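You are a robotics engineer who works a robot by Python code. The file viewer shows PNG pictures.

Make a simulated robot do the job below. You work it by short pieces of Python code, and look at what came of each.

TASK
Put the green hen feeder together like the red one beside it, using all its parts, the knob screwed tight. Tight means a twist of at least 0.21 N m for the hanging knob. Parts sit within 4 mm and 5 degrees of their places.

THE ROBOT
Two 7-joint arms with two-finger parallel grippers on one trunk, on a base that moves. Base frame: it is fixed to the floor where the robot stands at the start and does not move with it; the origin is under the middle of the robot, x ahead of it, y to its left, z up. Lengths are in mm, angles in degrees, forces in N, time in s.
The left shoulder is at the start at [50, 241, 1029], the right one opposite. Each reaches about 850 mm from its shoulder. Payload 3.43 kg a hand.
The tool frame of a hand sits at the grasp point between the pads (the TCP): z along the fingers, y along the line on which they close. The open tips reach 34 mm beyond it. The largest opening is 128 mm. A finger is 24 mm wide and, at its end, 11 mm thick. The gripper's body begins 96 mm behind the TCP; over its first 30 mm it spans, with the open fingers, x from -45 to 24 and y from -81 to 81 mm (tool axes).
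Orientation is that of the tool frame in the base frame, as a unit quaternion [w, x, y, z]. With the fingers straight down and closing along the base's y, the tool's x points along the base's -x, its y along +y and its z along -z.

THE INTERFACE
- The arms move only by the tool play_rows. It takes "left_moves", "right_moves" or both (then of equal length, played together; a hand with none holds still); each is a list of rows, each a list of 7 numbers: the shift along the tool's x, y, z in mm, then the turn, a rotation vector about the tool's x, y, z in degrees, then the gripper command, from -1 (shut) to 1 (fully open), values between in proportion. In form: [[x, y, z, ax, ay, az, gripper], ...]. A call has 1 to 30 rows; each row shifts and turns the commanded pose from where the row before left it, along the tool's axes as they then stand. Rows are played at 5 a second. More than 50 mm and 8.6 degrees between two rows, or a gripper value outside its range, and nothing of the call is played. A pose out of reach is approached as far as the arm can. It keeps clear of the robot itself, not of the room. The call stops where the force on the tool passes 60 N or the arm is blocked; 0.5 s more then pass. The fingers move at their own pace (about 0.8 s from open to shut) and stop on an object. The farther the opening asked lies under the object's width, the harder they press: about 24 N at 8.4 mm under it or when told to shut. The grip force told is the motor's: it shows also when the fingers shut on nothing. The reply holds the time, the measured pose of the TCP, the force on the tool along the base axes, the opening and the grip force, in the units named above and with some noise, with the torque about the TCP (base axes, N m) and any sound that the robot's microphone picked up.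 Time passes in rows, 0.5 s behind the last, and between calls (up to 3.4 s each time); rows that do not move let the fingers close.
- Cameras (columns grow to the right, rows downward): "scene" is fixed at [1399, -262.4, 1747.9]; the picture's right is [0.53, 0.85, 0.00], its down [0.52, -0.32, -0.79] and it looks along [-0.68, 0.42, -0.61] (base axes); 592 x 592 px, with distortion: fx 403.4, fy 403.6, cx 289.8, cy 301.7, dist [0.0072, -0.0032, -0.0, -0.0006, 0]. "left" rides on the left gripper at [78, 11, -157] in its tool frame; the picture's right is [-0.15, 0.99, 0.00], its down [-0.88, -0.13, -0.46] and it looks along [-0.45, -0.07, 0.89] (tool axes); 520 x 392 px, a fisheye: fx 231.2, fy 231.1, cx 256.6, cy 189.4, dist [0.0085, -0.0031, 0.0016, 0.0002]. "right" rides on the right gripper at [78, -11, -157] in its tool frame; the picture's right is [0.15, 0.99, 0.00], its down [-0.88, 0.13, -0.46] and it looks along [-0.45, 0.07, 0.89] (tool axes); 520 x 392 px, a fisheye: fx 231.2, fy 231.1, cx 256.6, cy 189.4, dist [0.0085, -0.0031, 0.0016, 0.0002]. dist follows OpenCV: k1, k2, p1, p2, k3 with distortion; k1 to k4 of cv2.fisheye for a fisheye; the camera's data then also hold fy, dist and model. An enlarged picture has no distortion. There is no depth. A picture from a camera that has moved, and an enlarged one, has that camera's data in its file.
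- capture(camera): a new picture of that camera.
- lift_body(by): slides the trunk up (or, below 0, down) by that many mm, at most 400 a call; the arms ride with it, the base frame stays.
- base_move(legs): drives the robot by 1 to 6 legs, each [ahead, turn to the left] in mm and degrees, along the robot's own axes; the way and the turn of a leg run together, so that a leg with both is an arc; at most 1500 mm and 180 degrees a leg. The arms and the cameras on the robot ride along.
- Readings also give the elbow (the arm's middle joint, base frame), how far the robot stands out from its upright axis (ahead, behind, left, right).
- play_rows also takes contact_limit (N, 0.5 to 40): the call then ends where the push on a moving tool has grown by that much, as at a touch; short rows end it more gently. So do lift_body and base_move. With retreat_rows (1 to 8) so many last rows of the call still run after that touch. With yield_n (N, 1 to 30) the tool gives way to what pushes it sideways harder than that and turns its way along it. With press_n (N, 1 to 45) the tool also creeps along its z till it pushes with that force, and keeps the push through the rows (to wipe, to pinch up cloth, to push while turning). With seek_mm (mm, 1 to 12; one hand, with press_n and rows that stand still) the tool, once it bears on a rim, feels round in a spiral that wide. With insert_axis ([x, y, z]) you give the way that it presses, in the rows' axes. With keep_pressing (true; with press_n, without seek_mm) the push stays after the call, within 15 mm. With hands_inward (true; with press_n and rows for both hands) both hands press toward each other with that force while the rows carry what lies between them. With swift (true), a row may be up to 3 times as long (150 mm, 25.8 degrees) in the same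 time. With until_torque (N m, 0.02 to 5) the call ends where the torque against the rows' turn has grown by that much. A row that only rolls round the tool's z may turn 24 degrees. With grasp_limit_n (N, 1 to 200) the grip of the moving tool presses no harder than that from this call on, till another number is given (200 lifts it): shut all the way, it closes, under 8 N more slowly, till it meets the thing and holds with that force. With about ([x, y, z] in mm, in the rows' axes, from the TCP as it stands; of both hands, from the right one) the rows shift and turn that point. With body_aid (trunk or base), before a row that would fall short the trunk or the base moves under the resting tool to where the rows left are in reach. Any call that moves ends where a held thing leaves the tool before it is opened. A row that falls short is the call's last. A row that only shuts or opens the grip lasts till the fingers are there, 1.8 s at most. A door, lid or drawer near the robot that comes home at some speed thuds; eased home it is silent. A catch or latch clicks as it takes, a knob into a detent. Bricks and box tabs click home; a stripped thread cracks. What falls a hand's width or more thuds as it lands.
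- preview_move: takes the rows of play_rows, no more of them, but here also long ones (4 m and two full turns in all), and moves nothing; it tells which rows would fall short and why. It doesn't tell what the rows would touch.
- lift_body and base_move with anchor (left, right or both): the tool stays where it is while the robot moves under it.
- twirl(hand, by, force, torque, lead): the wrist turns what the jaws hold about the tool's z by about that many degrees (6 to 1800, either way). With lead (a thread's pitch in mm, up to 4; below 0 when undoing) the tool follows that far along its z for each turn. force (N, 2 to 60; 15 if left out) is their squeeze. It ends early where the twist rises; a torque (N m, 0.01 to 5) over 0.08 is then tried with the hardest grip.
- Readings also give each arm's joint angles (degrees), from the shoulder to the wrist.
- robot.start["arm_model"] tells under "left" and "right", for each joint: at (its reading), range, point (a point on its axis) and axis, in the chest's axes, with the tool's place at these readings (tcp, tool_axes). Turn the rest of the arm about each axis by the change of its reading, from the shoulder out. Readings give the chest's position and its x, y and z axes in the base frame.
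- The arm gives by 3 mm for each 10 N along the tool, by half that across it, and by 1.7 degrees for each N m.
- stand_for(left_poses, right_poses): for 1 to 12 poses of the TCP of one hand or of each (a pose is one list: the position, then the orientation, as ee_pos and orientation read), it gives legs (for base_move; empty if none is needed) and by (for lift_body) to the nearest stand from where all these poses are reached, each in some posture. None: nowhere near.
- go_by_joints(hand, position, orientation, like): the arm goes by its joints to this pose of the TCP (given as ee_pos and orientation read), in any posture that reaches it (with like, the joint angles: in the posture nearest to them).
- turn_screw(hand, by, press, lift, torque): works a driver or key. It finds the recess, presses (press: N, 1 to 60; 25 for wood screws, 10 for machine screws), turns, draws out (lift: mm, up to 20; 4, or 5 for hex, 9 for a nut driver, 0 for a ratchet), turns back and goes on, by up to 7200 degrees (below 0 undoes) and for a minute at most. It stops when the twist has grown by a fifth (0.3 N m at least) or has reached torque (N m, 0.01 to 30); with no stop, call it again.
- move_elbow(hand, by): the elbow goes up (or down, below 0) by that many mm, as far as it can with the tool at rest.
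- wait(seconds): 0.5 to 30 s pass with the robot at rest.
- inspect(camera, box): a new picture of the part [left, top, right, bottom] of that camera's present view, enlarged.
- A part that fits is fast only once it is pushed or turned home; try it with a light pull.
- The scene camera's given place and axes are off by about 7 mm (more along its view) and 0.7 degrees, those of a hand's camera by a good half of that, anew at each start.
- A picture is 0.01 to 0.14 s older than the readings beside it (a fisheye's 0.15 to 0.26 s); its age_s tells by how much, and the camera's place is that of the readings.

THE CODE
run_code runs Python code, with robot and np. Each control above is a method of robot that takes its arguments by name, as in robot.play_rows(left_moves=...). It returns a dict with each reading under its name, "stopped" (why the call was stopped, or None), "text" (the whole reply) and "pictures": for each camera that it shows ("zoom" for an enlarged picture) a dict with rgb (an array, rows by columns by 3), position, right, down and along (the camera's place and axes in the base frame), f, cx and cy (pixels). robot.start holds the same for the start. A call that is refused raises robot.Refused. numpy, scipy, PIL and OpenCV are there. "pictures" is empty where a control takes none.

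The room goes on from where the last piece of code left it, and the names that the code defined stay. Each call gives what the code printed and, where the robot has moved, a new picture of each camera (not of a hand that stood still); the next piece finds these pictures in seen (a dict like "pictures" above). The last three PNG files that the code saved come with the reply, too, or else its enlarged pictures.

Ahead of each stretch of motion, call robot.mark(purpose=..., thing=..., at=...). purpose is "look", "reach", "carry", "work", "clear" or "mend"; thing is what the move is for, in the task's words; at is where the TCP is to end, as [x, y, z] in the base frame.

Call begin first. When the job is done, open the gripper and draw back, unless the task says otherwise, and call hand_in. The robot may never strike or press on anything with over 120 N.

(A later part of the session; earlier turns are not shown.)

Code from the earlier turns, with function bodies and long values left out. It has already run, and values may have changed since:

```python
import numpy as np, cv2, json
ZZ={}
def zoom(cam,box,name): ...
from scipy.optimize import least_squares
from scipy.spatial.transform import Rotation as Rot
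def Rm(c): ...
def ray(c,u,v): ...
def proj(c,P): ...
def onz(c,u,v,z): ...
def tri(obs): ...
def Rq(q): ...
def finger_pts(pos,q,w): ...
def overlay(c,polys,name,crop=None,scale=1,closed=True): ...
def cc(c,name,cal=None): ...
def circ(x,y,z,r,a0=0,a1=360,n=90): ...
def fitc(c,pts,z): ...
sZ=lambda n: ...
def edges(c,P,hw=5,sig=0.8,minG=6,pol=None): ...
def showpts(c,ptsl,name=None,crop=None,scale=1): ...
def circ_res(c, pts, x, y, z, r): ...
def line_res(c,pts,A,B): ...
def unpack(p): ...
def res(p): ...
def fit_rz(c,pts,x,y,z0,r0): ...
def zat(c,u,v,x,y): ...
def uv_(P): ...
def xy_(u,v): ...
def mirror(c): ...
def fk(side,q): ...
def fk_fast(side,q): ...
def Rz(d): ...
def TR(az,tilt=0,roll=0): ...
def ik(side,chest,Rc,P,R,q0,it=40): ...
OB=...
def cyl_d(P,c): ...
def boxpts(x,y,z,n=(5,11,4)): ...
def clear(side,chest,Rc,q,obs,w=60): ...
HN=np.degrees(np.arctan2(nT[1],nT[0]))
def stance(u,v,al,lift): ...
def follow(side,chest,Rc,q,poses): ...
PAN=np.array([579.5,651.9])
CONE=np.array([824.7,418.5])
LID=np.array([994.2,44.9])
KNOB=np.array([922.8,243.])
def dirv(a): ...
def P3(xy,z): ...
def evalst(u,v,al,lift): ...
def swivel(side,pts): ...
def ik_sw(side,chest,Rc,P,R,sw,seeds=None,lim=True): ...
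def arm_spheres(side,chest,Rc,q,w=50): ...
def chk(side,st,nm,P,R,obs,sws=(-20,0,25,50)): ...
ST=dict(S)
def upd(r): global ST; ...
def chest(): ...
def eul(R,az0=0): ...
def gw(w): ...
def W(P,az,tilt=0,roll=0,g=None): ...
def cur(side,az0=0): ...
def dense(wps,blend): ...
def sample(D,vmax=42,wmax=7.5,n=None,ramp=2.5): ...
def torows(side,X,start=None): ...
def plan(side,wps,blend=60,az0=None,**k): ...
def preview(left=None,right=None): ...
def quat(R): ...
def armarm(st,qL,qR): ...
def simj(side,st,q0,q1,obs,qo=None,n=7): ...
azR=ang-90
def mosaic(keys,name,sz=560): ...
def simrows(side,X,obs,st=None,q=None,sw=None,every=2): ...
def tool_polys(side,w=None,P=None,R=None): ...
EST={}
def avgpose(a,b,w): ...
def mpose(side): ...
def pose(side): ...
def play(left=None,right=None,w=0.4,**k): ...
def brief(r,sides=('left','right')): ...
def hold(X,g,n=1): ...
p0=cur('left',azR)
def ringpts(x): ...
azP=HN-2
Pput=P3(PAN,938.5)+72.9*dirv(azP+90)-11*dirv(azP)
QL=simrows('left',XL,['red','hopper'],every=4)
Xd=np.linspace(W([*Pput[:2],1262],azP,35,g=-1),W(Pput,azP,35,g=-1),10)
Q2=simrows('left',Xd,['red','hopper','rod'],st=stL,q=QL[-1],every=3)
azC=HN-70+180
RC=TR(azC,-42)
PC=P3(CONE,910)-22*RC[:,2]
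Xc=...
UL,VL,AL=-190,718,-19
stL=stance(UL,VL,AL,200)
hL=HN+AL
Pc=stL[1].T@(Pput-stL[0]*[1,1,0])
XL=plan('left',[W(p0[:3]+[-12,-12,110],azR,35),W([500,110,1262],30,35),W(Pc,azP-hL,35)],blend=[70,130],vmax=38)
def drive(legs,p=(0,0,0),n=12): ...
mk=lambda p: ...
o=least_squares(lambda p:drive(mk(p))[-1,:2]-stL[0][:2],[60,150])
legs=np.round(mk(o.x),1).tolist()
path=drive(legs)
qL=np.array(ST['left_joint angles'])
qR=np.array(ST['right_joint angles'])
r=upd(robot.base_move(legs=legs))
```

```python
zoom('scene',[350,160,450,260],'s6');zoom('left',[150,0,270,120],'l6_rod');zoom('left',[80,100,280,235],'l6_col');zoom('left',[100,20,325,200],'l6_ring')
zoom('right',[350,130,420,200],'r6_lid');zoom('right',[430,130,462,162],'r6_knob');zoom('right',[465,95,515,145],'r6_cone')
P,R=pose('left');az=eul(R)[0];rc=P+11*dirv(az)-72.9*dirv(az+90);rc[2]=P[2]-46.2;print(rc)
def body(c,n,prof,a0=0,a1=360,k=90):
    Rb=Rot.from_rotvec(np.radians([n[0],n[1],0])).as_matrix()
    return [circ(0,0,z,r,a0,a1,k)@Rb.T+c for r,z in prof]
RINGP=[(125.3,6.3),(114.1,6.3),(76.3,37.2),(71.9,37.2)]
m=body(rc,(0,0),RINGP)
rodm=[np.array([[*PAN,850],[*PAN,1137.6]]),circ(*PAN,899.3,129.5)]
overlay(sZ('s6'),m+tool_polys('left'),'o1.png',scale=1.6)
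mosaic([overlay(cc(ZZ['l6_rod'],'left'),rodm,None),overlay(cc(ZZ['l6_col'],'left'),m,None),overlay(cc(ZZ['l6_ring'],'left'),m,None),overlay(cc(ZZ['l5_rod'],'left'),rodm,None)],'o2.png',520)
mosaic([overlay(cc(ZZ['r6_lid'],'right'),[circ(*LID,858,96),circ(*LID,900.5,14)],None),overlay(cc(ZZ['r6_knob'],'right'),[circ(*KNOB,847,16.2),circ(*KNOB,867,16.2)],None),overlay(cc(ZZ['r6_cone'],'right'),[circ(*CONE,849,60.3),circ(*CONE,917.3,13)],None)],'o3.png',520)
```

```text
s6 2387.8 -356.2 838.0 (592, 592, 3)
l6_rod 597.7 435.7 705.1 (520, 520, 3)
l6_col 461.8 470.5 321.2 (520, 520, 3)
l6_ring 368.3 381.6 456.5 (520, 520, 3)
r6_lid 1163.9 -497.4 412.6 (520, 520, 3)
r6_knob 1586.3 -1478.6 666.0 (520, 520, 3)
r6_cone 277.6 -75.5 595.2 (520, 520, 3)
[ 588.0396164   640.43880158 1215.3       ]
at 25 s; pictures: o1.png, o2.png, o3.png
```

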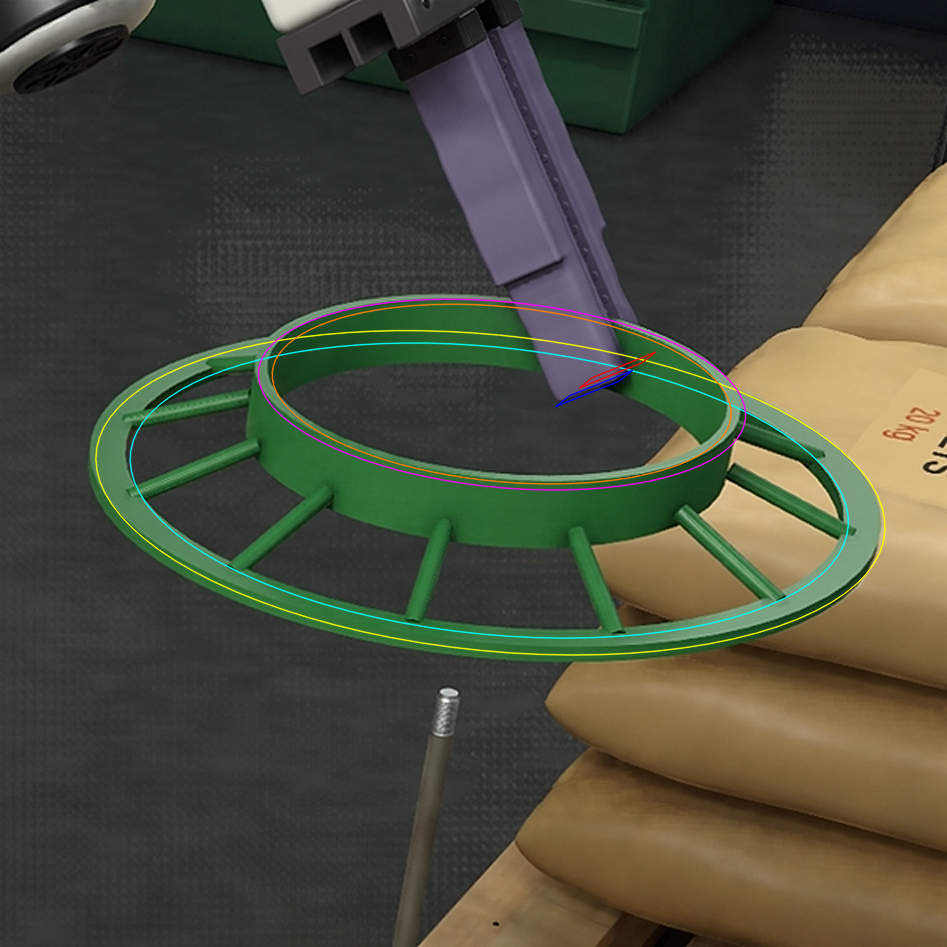

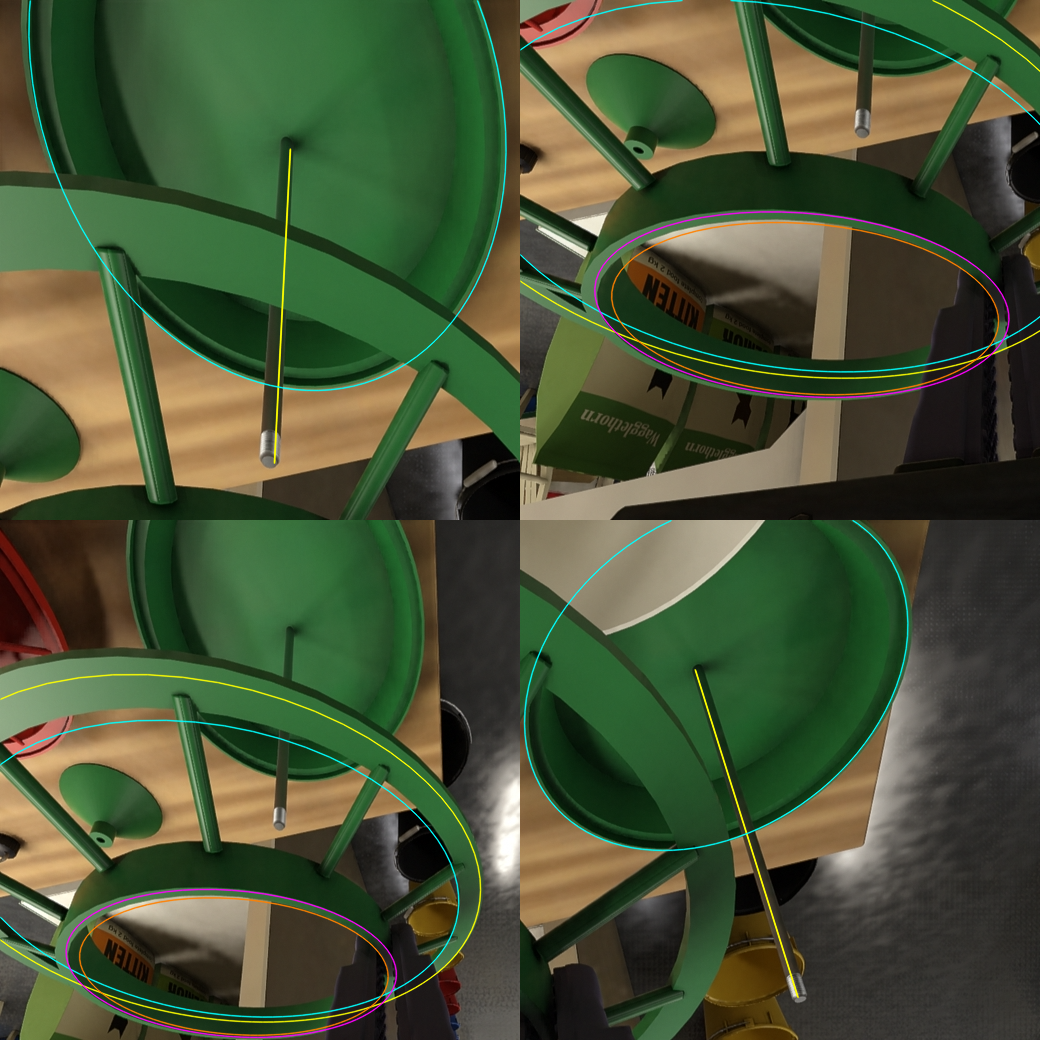

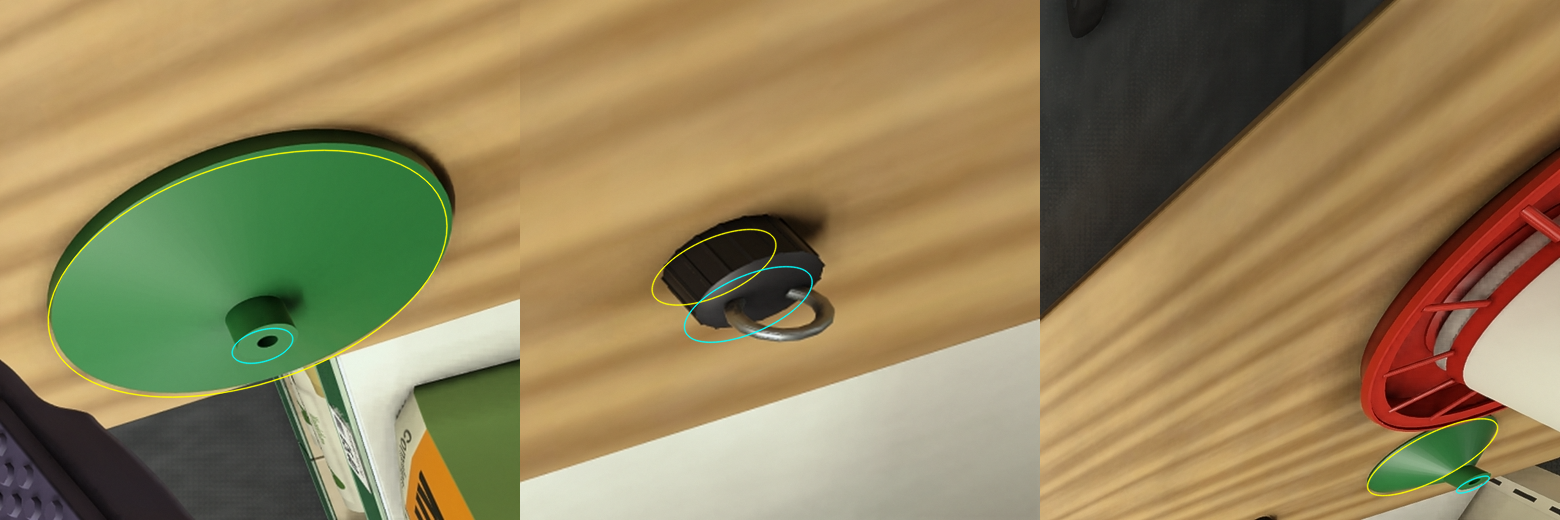

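```python
def bcirc(p,r,z,a0=0,a1=360,k=90):
    Rb=Rot.from_rotvec(np.radians([p[3],p[4],0])).as_matrix()
    return circ(0,0,z,r,a0,a1,k)@Rb.T+p[:3]
def poly_res(c,pts,C):
    uv=proj(c,C);pts=np.array(pts,float)
    d=np.linalg.norm(uv[None]-pts[:,None],axis=2);i=np.clip(d.argmin(1),1,len(C)-2)
    t=uv[i+1]-uv[i-1];t/=np.linalg.norm(t,axis=1)[:,None];e=pts-uv[i]
    return t[:,0]*e[:,1]-t[:,1]*e[:,0]
def fitbody(p0,specs,hws=(8,4,2.5),prior=(5,5,5,3,3),show=None):
    """specs: (cam, r, z, a0, a1, weight)"""
    p=np.array(p0,float);p00=p.copy()
    for hw in hws:
        E=[edges(c,bcirc(p,r,z,a0,a1,max(8,int(abs(a1-a0)/4))),hw=hw,minG=4) for c,r,z,a0,a1,w in specs]
        f=lambda p:np.concatenate([poly_res(s[0],e,bcirc(p,s[1],s[2],s[3]-20,s[4]+20,300))*s[5] for s,e in zip(specs,E) if len(e)]+[(p-p00)/prior])
        p=least_squares(f,p,loss='cauchy',f_scale=1.0).x
    print('fit',p.round(2),[ (len(e),round(float(np.median(poly_res(s[0],e,bcirc(p,s[1],s[2],s[3]-20,s[4]+20,300)))),1),round(float(np.std(poly_res(s[0],e,bcirc(p,s[1],s[2],s[3]-20,s[4]+20,300)))),1)) for s,e in zip(specs,E) if len(e)])
    return p,E
def azto(c,p): return np.degrees(np.arctan2(c['position'][1]-p[1],c['position'][0]-p[0]))
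cs6=sZ('s6');cl6=cc(ZZ['l6_col'],'left');cl6r=cc(ZZ['l6_ring'],'left')
a=azto(cs6,rc);b=azto(cl6,rc);print(a,b)
p0=np.array([*(rc+[-2,0,1]),0,0])
spS=[(cs6,125.3,0,a-75,a+75,1),(cs6,125.3,6.3,a-140,a-100,1),(cs6,71.9,37.2,a-60,a+60,1),(cs6,76.3,37.2,a-175,a-110,1)]
pS,E=fitbody(p0,spS)
print(fit_rz(cs6,edges(cs6,bcirc(pS,76.3,15,a-50,a+50,20),hw=6),pS[0],pS[1],pS[2]+15,76.3))
m=[bcirc(pS,r,z) for r,z in RINGP+[(125.3,0),(76.3,15)]]
overlay(cs6,m,'o1.png',scale=1.6)
mosaic([overlay(cl6,m,None),overlay(cl6r,m,None)],'o2.png',520)
```

```text
-48.05919995328094 175.02762724494963
fit [ 5.82050e+02  6.43520e+02  1.21458e+03 -6.70000e-01 -1.00000e-01] [(36, -0.3, 0.5), (10, 0.0, 0.1), (30, 0.3, 0.2), (16, 0.1, 0.3)]
(array([1230.6,   76.9]), array([-0.7, -0.7, -0.4, -0.3, -0.3, -0.2, -0.2, -0. ,  0.1,  0.2,  0.1,
        0.4,  0.5, -0.9,  0.5,  0.6,  0.7,  0.7]))
at 25 s; pictures: o1.png, o2.png
```

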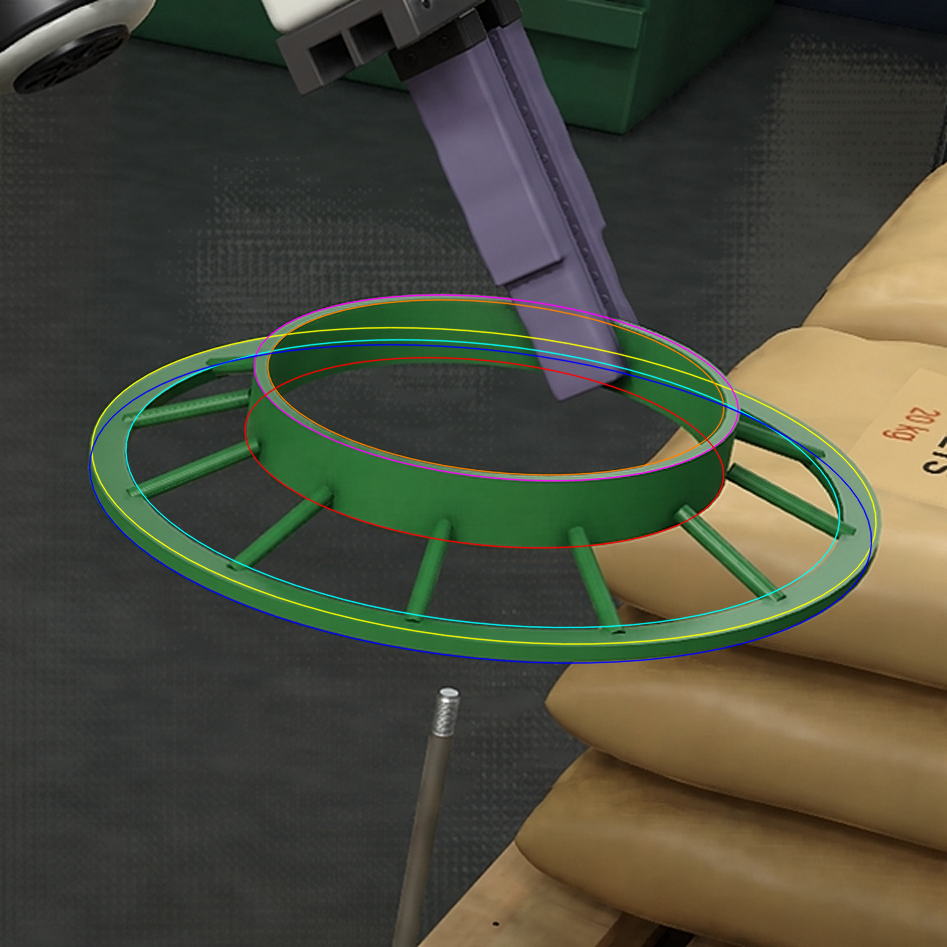

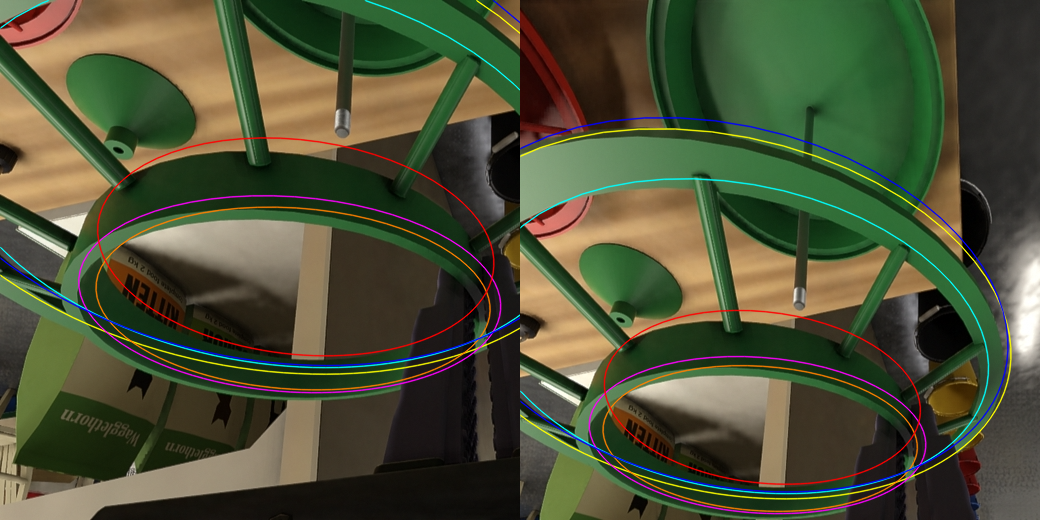

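```python
def fitbody2(p0,prof,specs,hws=(10,5,3),prior=(5,5,5,3,3),psd=0.7):
    """prof: dict name->(r,z); specs: (cam,name,a0,a1,w). profile values get a prior of psd mm"""
    ks=list(prof);x0=np.concatenate([p0,np.array([prof[k] for k in ks],float).ravel()]);x=x0.copy()
    g=lambda x,k:x[5+2*ks.index(k):7+2*ks.index(k)]
    for hw in hws:
        E=[edges(c,bcirc(x,*g(x,k),a0,a1,max(8,int(abs(a1-a0)/4))),hw=hw,minG=4) for c,k,a0,a1,w in specs]
        rs=lambda x:[poly_res(s[0],e,bcirc(x,*g(x,s[1]),s[2]-20,s[3]+20,300))*s[4] if len(e) else np.zeros(1) for s,e in zip(specs,E)]
        x=least_squares(lambda x:np.concatenate(rs(x)+[(x-x0)[:5]/prior,(x-x0)[5:]/psd]),x,loss='soft_l1',f_scale=1.0).x
    print('fit',np.round(x[:5],2).tolist(),{k:g(x,k).round(1).tolist() for k in ks});print([(len(r),round(float(np.median(r)),1),round(float(np.std(r)),1)) for r in rs(x)])
    return x[:5],{k:tuple(g(x,k)) for k in ks},E
prof={'ob':(125.8,0),'ot':(125.8,5.5),'it':(114.5,5.5),'co':(76.5,37.2),'ci':(72.2,37.2),'cb':(76.5,15)}
p0=np.array([586,639.5,1216.5,-1,-0.3])
sp=[(cs6,'ob',a-75,a+75,1),(cs6,'ot',a-140,a-100,1),(cs6,'ci',a-60,a+60,1),(cs6,'co',a-175,a-110,1),(cs6,'cb',a-50,a+50,1),
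    (cl6,'cb',b-50,b+40,.7),(cl6,'ci',b-60,b+50,.7),(cl6,'co',b+140,b+200,.7),(cl6r,'ob',b-60,b+25,.7),(cl6r,'it',b-60,b+25,.7)]
pJ,profR,E=fitbody2(p0,prof,sp)
m=[bcirc(pJ,r,z) for r,z in profR.values()]
overlay(cs6,m,'o1.png',scale=1.6)
mosaic([overlay(cl6,m,None),overlay(cl6r,m,None)],'o2.png',520)
for nm,obs in [('tip',[(sZ('rodtip'),301.5,189),(cc(ZZ['l5_rod'],'left'),279.5,478),(cc(ZZ['l6_rod'],'left'),269.5,463)]),('base',[(sZ('pan'),294.5,466),(cc(ZZ['l5_rod'],'left'),179,149),(cc(ZZ['l6_rod'],'left'),287,143),(cc(ZZ['l2_pan'],'left'),163,209)])]: print(nm,tri(obs))
```

```text
fit [585.97, 638.84, 1217.48, -0.66, -0.1] {'ob': [125.3, 0.5], 'ot': [125.2, 5.6], 'it': [115.2, 5.0], 'co': [75.7, 36.9], 'ci': [72.9, 37.2], 'cb': [77.3, 15.3]}
[(36, 0.0, 0.4), (10, 0.0, 0.3), (28, -0.0, 0.4), (16, -0.0, 0.3), (23, -0.2, 0.3), (20, 0.2, 0.3), (27, 0.0, 0.6), (15, -0.8, 1.0), (16, -0.2, 1.1), (19, -0.0, 0.4)]
tip (array([ 579.22631729,  651.29529104, 1138.38126149]), [0.6683502684188379, 1.245776988445189, 1.1221854760480467])
base (array([577.38893015, 652.5639197 , 852.5613503 ]), [2.8010051648214938, 1.1700108855092566, 2.6956370365504725, 3.353483712546832])
at 25 s; pictures: o1.png, o2.png
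```

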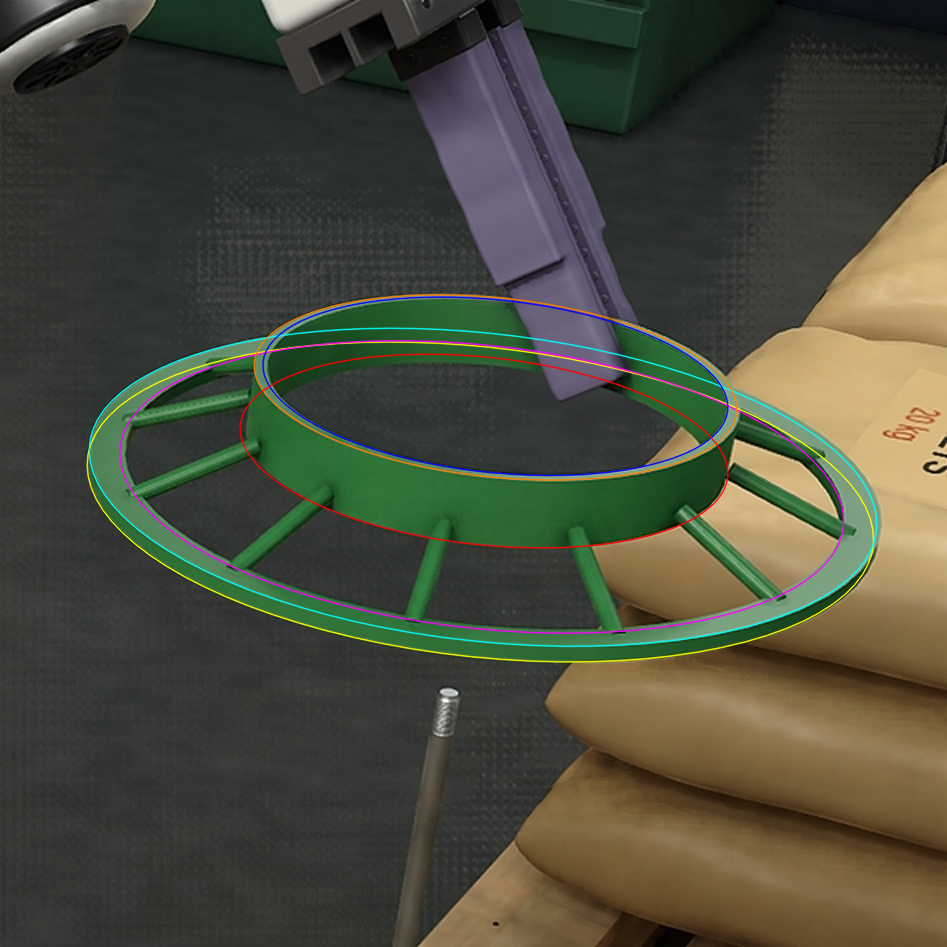

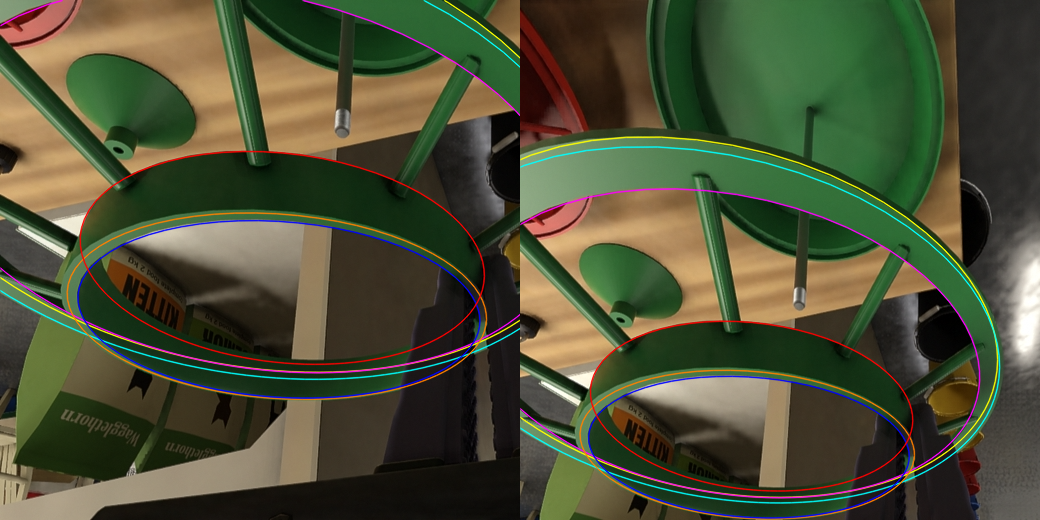

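```python
PAN=np.array([579.3,651.7])
def to_target(side,pb,tgt,dyaw=0,k=1.0):
    P,R=pose(side);Rb=Rot.from_rotvec(np.radians([pb[3]*k,pb[4]*k,0])).as_matrix();D=Rz(dyaw)@Rb.T
    return np.array(tgt)+D@(P-pb[:3]),D@R
def WP(PR_,az0,g=None): return W(PR_[0],*eul(PR_[1],az0),g=g)
pb=np.array([585.5,639.3,1216.5,-0.7,-0.1])
T1=to_target('left',pb,P3(PAN,1150));T2=to_target('left',pb,P3(PAN,909))
XL=plan('left',[WP(T1,20),WP(T2,20)],blend=50,vmax=34,ramp=3)
print(len(XL));preview(left=XL);QL=simrows('left',XL,['red','hopper','rod'],every=3)
r=play(left=XL)
zoom('scene',[340,250,440,350],'s7');zoom('left',[100,10,335,200],'l7');zoom('left',[30,10,200,200],'l7b')
```

```text
13
every row is in reach
2 [ 547.  712. 1216.] e0 [ 137   89 -101  114  -98   96 -141] sw-21 {'red': (268, 'body'), 'hopper': (129, 'upper'), 'rod': (162, 'body'), 'shelf': (318, 'body')}
5 [ 545.  716. 1124.] e0 [ 130   98 -109  122 -107   84 -140] sw-16 {'red': (223, 'body'), 'hopper': (127, 'upper'), 'rod': (87, 'body'), 'shelf': (318, 'body')}
8 [ 545.  716. 1032.] e0 [ 123  102 -119  125 -118   70 -136] sw-7 {'red': (207, 'body'), 'hopper': (90, 'cam'), 'rod': (36, 'body'), 'shelf': (318, 'body')}
11 [545. 716. 960.] e0 [ 117  101 -129  123 -129   58 -129] sw2 {'red': (206, 'body'), 'hopper': (63, 'body'), 'rod': (36, 'body'), 'shelf': (318, 'body')}
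12 [545. 716. 955.] e0 [ 117  101 -130  123 -129   57 -128] sw3 {'red': (206, 'body'), 'hopper': (61, 'body'), 'rod': (36, 'body'), 'shelf': (318, 'body')}
t 28.6 stopped None
left [546.3 716.5 958.4] [21.  35.2 -1. ] F [0.0, 0.1, -0.9] T [0.04, 0.03, 0.0] w 5.7 23.9 q [107.8, 99.3, -121.3, 123.0, -128.5, 56.4, -126.9] el [137.5, 751.3, 1203.9]
chest [158.8, 199.7, 1224.4] [157.2, 196.7, 4.2] [-399.0, 2.0]
left joints allow a turn about the tool's z of: [40.0, -300.0]
s7 2389.7 -297.5 306.1 (592, 592, 3)
l7 340.8 366.8 460.9 (520, 520, 3)
l7b 234.9 503.7 503.7 (520, 520, 3)
at 29 s; pictures: scene, left, s7.png, l7.png, l7b.png
```

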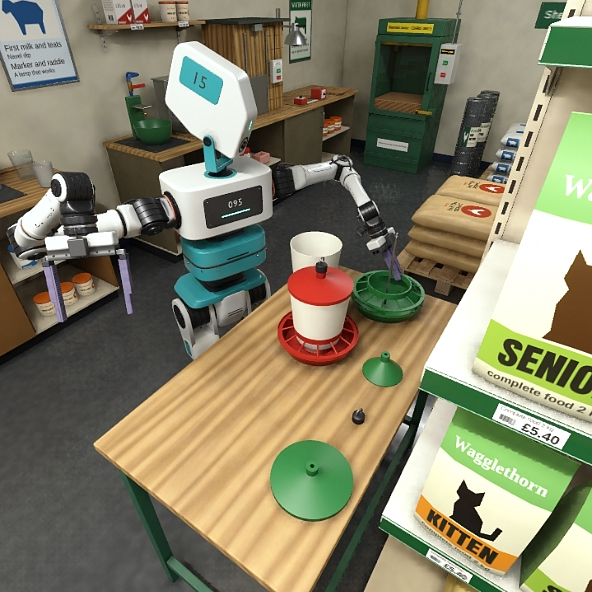

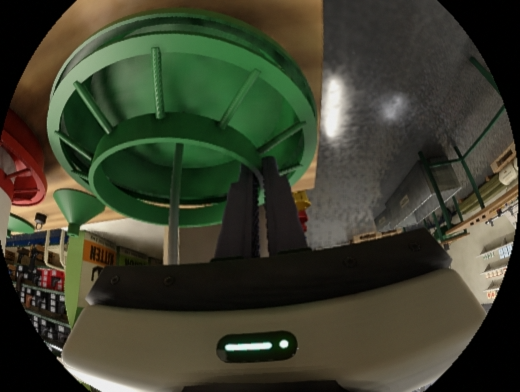

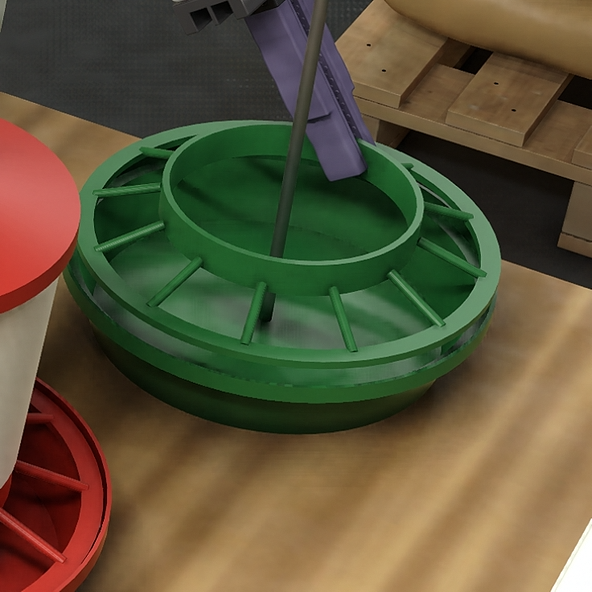

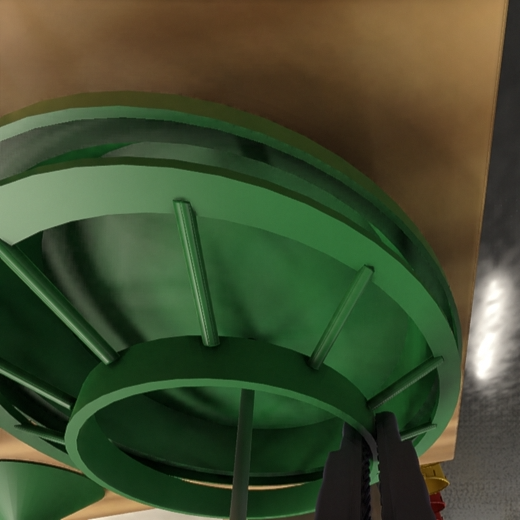

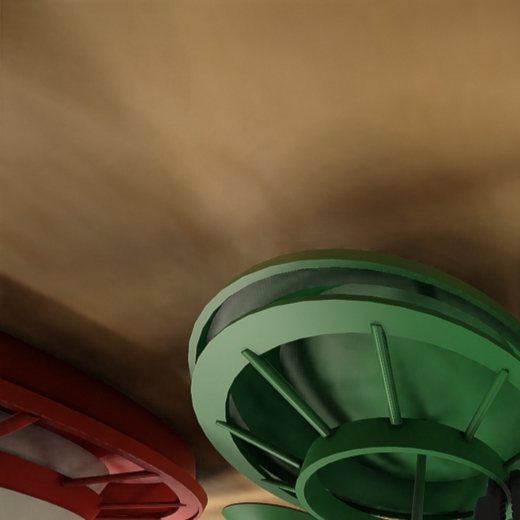

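```python
cs7=sZ('s7');cl7=cc(ZZ['l7'],'left');cl7b=cc(ZZ['l7b'],'left')
pr=np.array([*PAN,911.5,0,0.]);pp=np.array([*PAN,899.3,0,0.])
def showfit(pr,pp):
    m=[bcirc(pr,125.3,0),bcirc(pr,125.3,5.3),bcirc(pr,76,37),bcirc(pp,129.6,0),bcirc(pp,126.6,0),bcirc(pp,129.6,-10)]
    overlay(cs7,m,'o1.png',crop=[40,100,520,450],scale=2.4)
    overlay(cl7,m+[np.array([[*pp[:2],850],[*pp[:2],1137]])],'o2.png',scale=2)
    overlay(cl7b,m,'o3.png',crop=[170,230,520,520],scale=3)
showfit(pr,pp)
```

```text
at 29 s; pictures: o1.png, o2.png, o3.png
```

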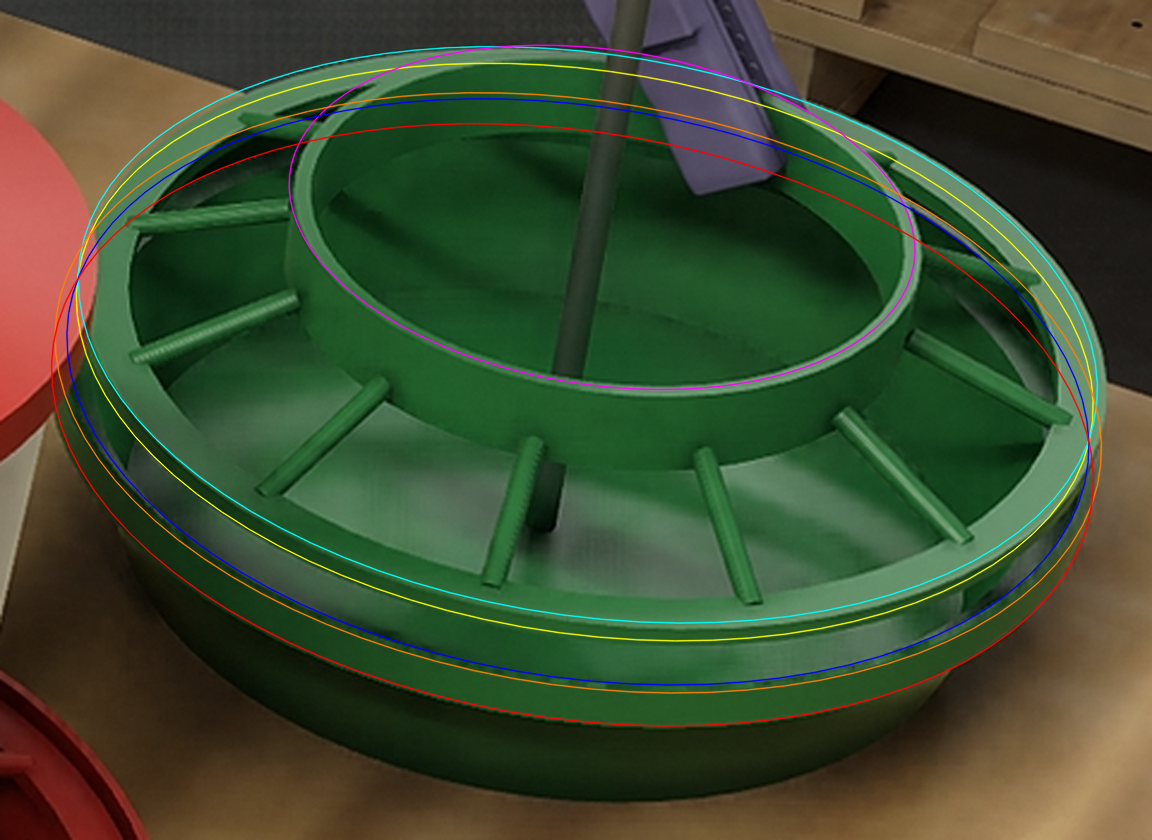

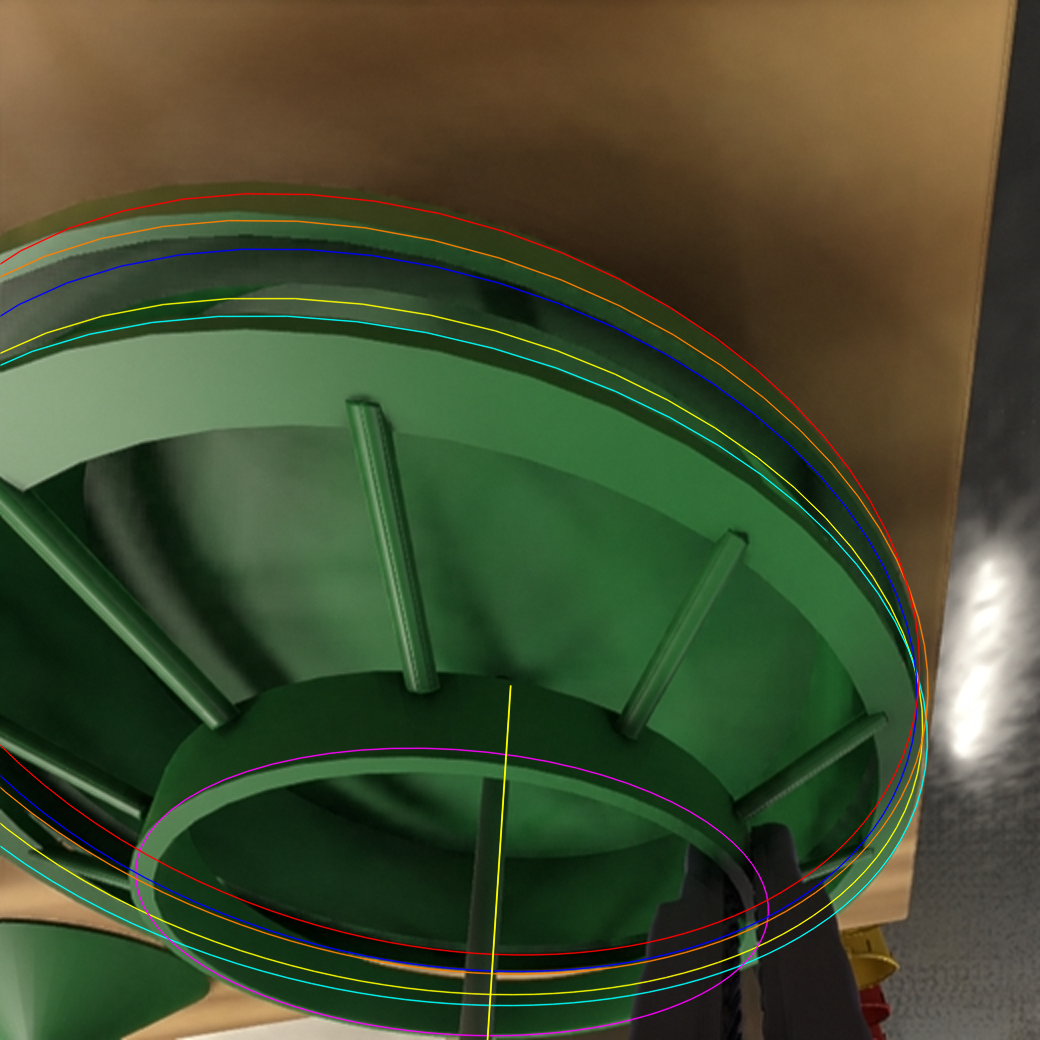

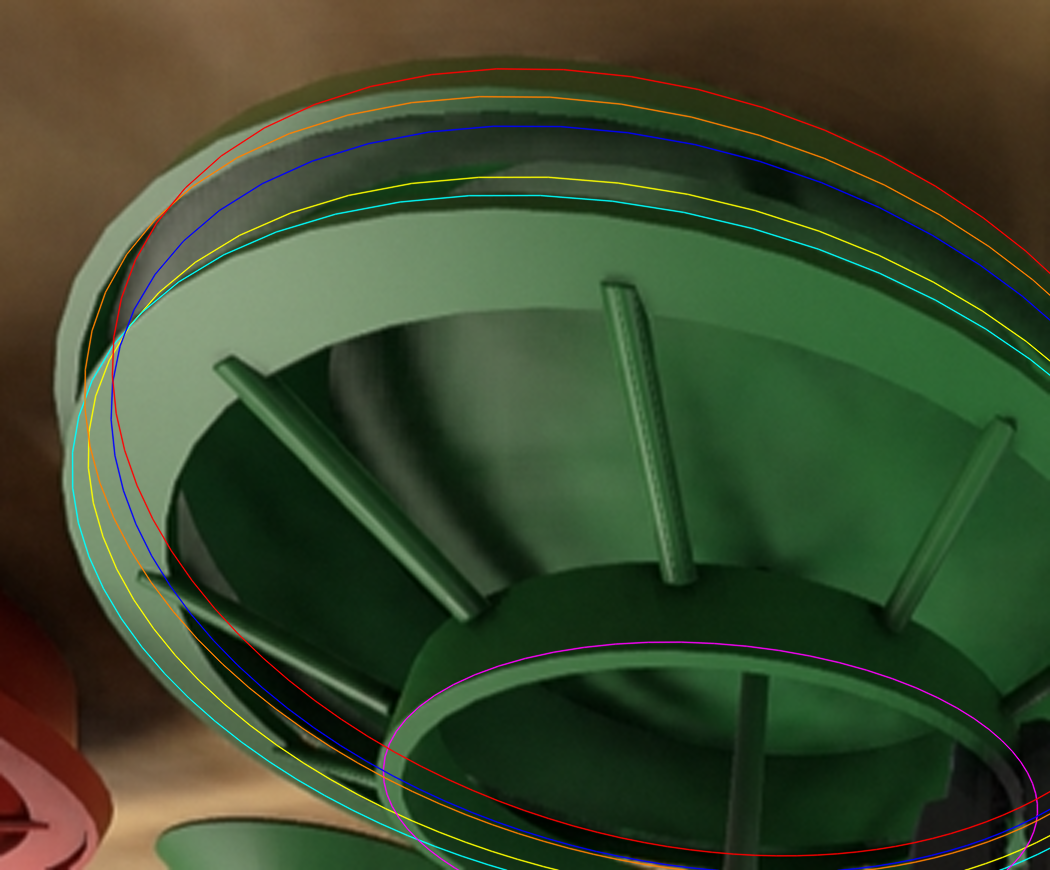

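```python
def camadj(c,d):
    """world-frame small correction: rotation (deg) about the camera position, shift"""
    e=dict(c);D=Rot.from_rotvec(np.radians(d[:3])).as_matrix()
    for k in('right','down','along'): e[k]=D@c[k]
    e['position']=c['position']+d[3:];return e
def un(pts,scale,off=(0,0)): return (np.array(pts,float)+.5)/scale-.5+off
def joint(bodies,prof,obs,rods=(),refine=(2.5,2),camp=(.35,.35,.35,2,2,2),psd=0.6,verbose=True):
    """bodies: name->(p0,prior5); obs: list of [cam,movable,body,profkey,pts,w]; rods: (cam,movable,body,pts,w)"""
    bn=list(bodies);ks=list(prof);nb=5*len(bn)
    x0=np.concatenate([np.concatenate([bodies[b][0] for b in bn]),np.zeros(6),np.array([prof[k] for k in ks],float).ravel()])
    sd=np.concatenate([np.concatenate([bodies[b][1] for b in bn]),camp,np.full(2*len(ks),psd)])
    B=lambda x,b:x[5*bn.index(b):5*bn.index(b)+5];g=lambda x,k:x[nb+6+2*ks.index(k):nb+8+2*ks.index(k)]
    C=lambda x,c,m:camadj(c,x[nb:nb+6]) if m else c
    obs=[list(o) for o in obs];x=x0.copy();rng=[]
    for c,m,b,k,pts,w in obs:
        A=np.arange(0,360,1.);uv=proj(c,bcirc(B(x,b),*g(x,k),0,359,360));an=A[np.linalg.norm(uv[None]-np.array(pts)[:,None],axis=2).argmin(1)]
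        an=np.degrees(np.unwrap(np.radians(an)));rng.append((an.min(),an.max()))
    def rs(x):
        r=[poly_res(C(x,c,m),pts,bcirc(B(x,b),*g(x,k),a[0]-25,a[1]+25,200))*w for (c,m,b,k,pts,w),a in zip(obs,rng)]
        for c,m,b,pts,w in rods:
            p=B(x,b);r.append(line_res(C(x,c,m),pts,[p[0],p[1],900],[p[0],p[1],1130])*w)
        return r
    sol=lambda x:least_squares(lambda x:np.concatenate(rs(x)+[(x-x0)/sd]),x,loss='soft_l1')
    o=sol(x);x=o.x
    for hw in refine:
        for ob,a in zip(obs,rng):
            c,m,b,k,pts,w=ob;e=edges(C(x,c,m),bcirc(B(x,b),*g(x,k),a[0],a[1],max(6,int((a[1]-a[0])/6))),hw=hw,minG=3)
            if len(e)>=4: ob[4]=e
        o=sol(x);x=o.x
    s=np.sqrt(np.diag(np.linalg.inv(o.jac.T@o.jac)))
    if verbose:
        for i,b in enumerate(bn): print(b,B(x,b).round(2).tolist(),'+-',s[5*i:5*i+5].round(2).tolist())
        print('cam',x[nb:nb+6].round(2).tolist(),{k:g(x,k).round(1).tolist() for k in ks});print([(len(r),round(float(np.median(r)),1),round(float(np.std(r)),1)) for r in rs(x)])
    return {b:B(x,b) for b in bn},x[nb:nb+6],{k:tuple(g(x,k)) for k in ks}
prof={'ob':(125.3,0),'ot':(125.3,5),'it':(114.5,5),'co':(76.3,37),'ci':(72.3,37),'cb':(76.3,15),'po':(129.8,0),'pi':(127,0),'pb':(129.8,-9.5)}
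o2=lambda p:un(p,2);o3=lambda p:un(p,3,(170,230));o1=lambda p:un(p,2.4,(40,100))
obs=[(cl7,1,'pan','po',o2([(5,249),(120,219),(240,211),(400,228)]),1),(cl7,1,'pan','pi',o2([(5,281),(240,236),(420,256)]),1),(cl7,1,'pan','pb',o2([(5,230),(220,182),(400,197),(600,268),(800,418)]),.7),
(cl7,1,'ring','ot',o2([(5,371),(240,329),(450,354),(650,435),(800,548)]),1),(cl7,1,'ring','it',o2([(150,441),(300,425),(500,445),(700,533)]),1),(cl7,1,'ring','co',o2([(250,783),(400,757),(600,783)]),1),(cl7,1,'ring','ci',o2([(153,890),(250,803),(400,773),(600,795)]),1),
(cl7b,1,'pan','po',o3([(55,370),(100,235),(200,148),(400,92)]),1),(cl7b,1,'ring','ot',o3([(64,480),(100,640),(200,765),(320,850)]),1),
(cs7,0,'ring','ot',o1([(130,180),(250,88),(400,53)]),1),(cs7,0,'ring','ot',o1([(850,122),(1000,215),(1090,320)]),1),(cs7,0,'ring','ob',o1([(200,505),(400,602),(680,645),(900,612)]),1),(cs7,0,'ring','co',o1([(296,180),(380,335),(650,395),(900,310)]),1),
(cs7,0,'pan','pb',o1([(70,440),(250,620),(680,727),(1000,640)]),1),(cs7,0,'pan','pi',o1([(300,610),(680,685),(950,630)]),.7)]
Bf,dc,pf=joint({'ring':(pr,(4,4,4,2,2)),'pan':(pp,(1,1,1,.01,.01))},prof,obs,rods=[(cl7,1,'pan',o2([(493,790),(476,1030)]),1),(cs7,0,'pan',o1([(631,10),(569,370)]),1)])
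print('offset',(Bf['ring']-Bf['pan']).round(2))
m=[bcirc(Bf['ring'],*pf[k]) for k in('ob','ot','co')]+[bcirc(Bf['pan'],*pf[k]) for k in('po','pi','pb')]
overlay(cs7,m,'o1.png',crop=[40,100,520,450],scale=2.4);overlay(camadj(cl7,dc),m+[np.array([[*Bf['pan'][:2],850],[*Bf['pan'][:2],1137]])],'o2.png',scale=2);
```

```text
ring [581.61, 651.83, 911.06, 0.05, -0.29] +- [0.64, 0.7, 0.81, 0.17, 0.16]
pan [578.89, 651.12, 898.98, 0.0, 0.0] +- [0.6, 0.65, 0.7, 0.01, 0.01]
cam [0.1, 0.62, 0.14, 1.92, 1.47, -1.58] {'ob': [125.3, -0.0], 'ot': [125.7, 6.3], 'it': [113.9, 5.3], 'co': [76.2, 36.7], 'ci': [71.6, 36.0], 'cb': [76.3, 15.0], 'po': [129.5, -0.0], 'pi': [127.1, 0.2], 'pb': [130.0, -9.9]}
[(5, -0.3, 0.4), (5, 0.1, 0.2), (8, 0.1, 0.3), (8, 0.1, 0.2), (7, -0.0, 0.2), (8, 0.0, 0.2), (15, 0.0, 0.4), (6, 0.2, 0.5), (4, 4.2, 5.5), (6, -0.0, 0.3), (7, -0.1, 0.2), (13, -0.0, 0.2), (26, 0.0, 0.2), (18, -0.0, 0.2), (9, -0.3, 0.7), (2, 0.3, 0.1), (2, 0.2, 0.2)]
offset [ 2.71  0.71 12.08  0.05 -0.29]
at 29 s; pictures: o1.png, o2.png
```

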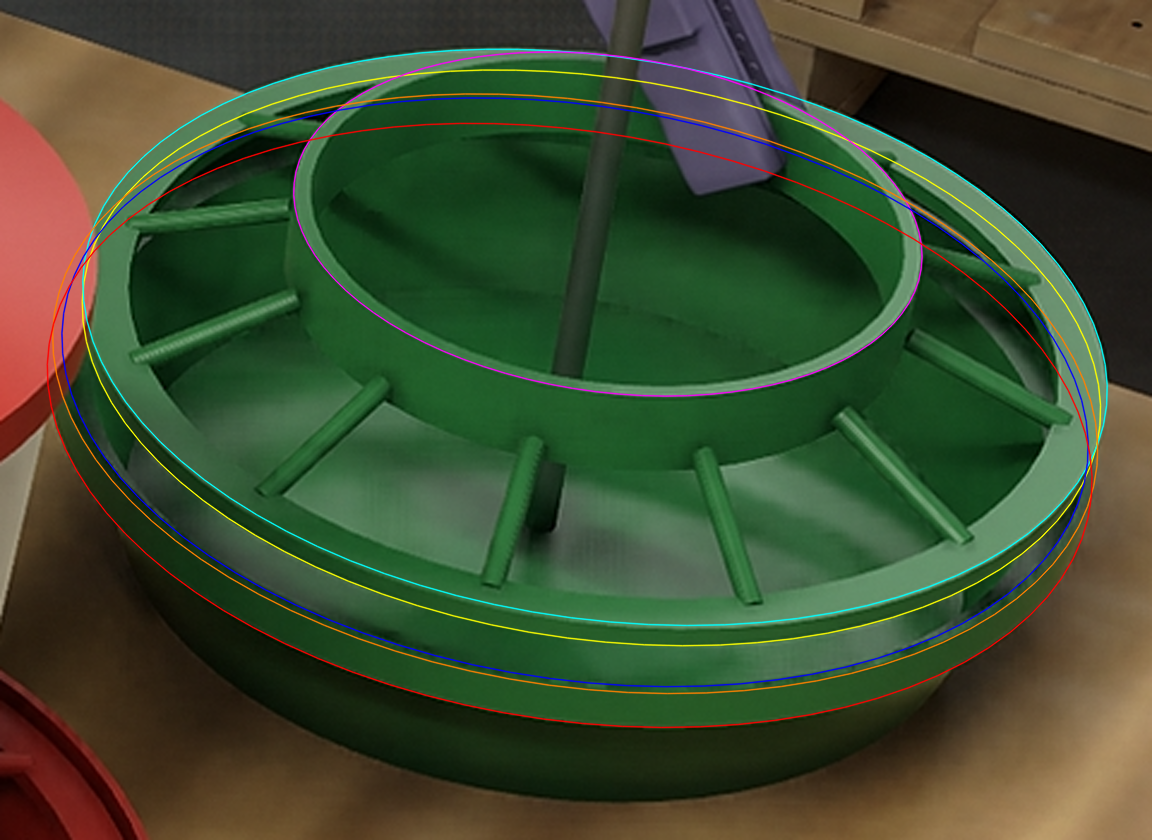

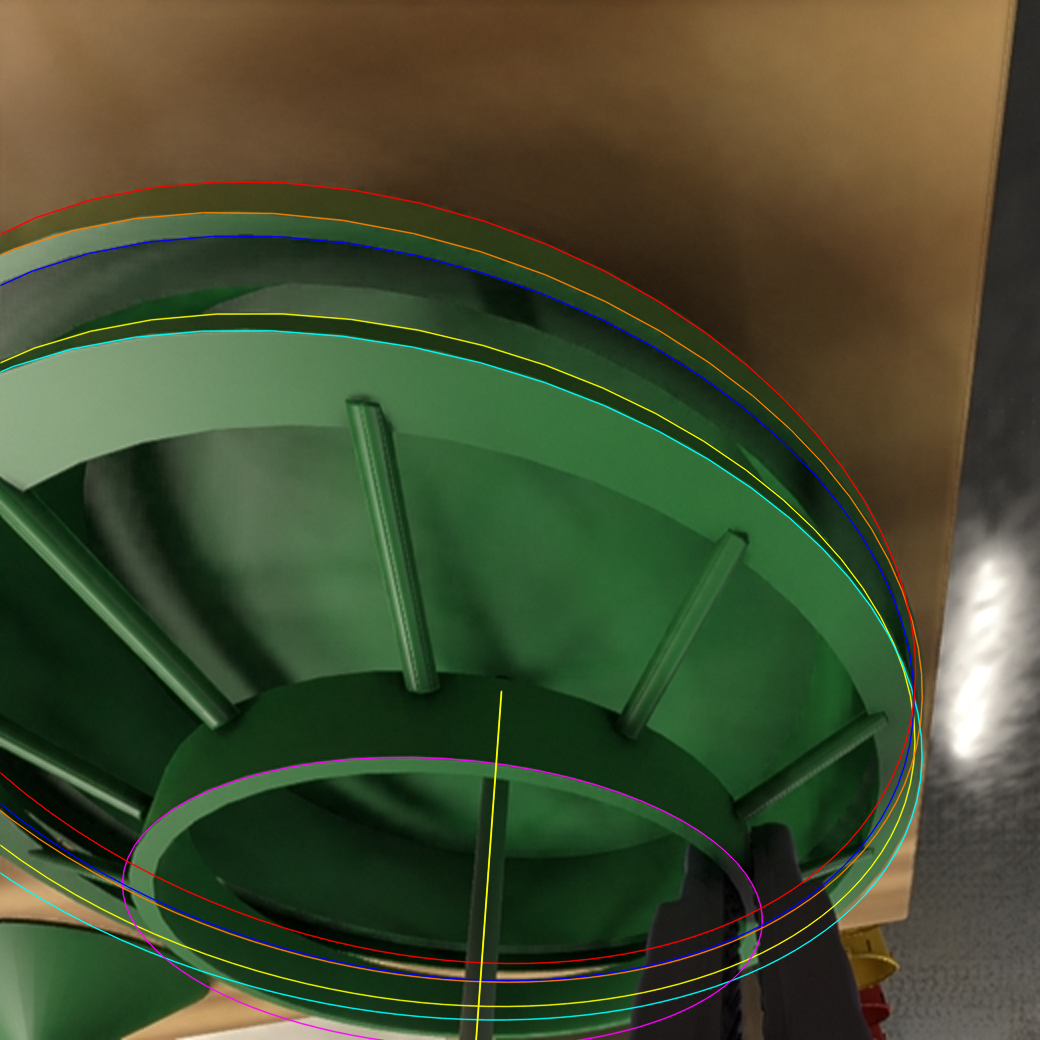

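```python
c0=cur('left',20);print(c0.round(1))
X=np.array([c0+[*d,0,0,0,0] for d in [(-1.8,-.5,-3),(-2.6,-.8,-7),(-2.6,-.8,-11),(-2.6,-.8,-14.5),(-2.6,-.8,-17.5),(-2.6,-.8,-20),(-2.6,-.8,-22)]])
r=play(left=X,contact_limit=4)
zoom('scene',[345,260,435,350],'s8');zoom('left',[40,10,335,230],'l8')
pr=np.array([*PAN,892.4,0,0.])
m=[bcirc(pr,125.6,6),bcirc(pr,76.2,36.8),bcirc(pp,129.6,0)]
overlay(sZ('s8'),m,'o1.png',scale=1.8);
```

```text
[546.3 716.5 958.4  21.   35.2  -1.   -1. ]
t 30.8 stopped stopped in row 7 (left hand): the force on the tool changed by as much as was asked; the commanded pose now lies on the row's line, as far along as the tool got
left [543.7 713.7 937.5] [21.  35.2 -1. ] F [0.4, 0.9, 0.4] T [0.05, -0.14, 0.02] w 5.7 23.7 q [105.6, 98.3, -124.6, 122.3, -133.0, 52.5, -123.0] el [142.1, 749.3, 1212.6]
chest [158.1, 200.2, 1227.6] [157.2, 196.7, 4.2] [-400.0, 1.0]
left joints allow a turn about the tool's z of: [50.0, -300.0]
stopped in row 7 (left hand): the force on the tool changed by as much as was asked; the commanded pose now lies on the row's line, as far along as the tool got
s8 2653.8 -363.4 274.3 (592, 592, 3)
l8 200.5 429.8 429.8 (520, 520, 3)
at 31 s; pictures: scene, left, s8.png, l8.png, o1.png
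```

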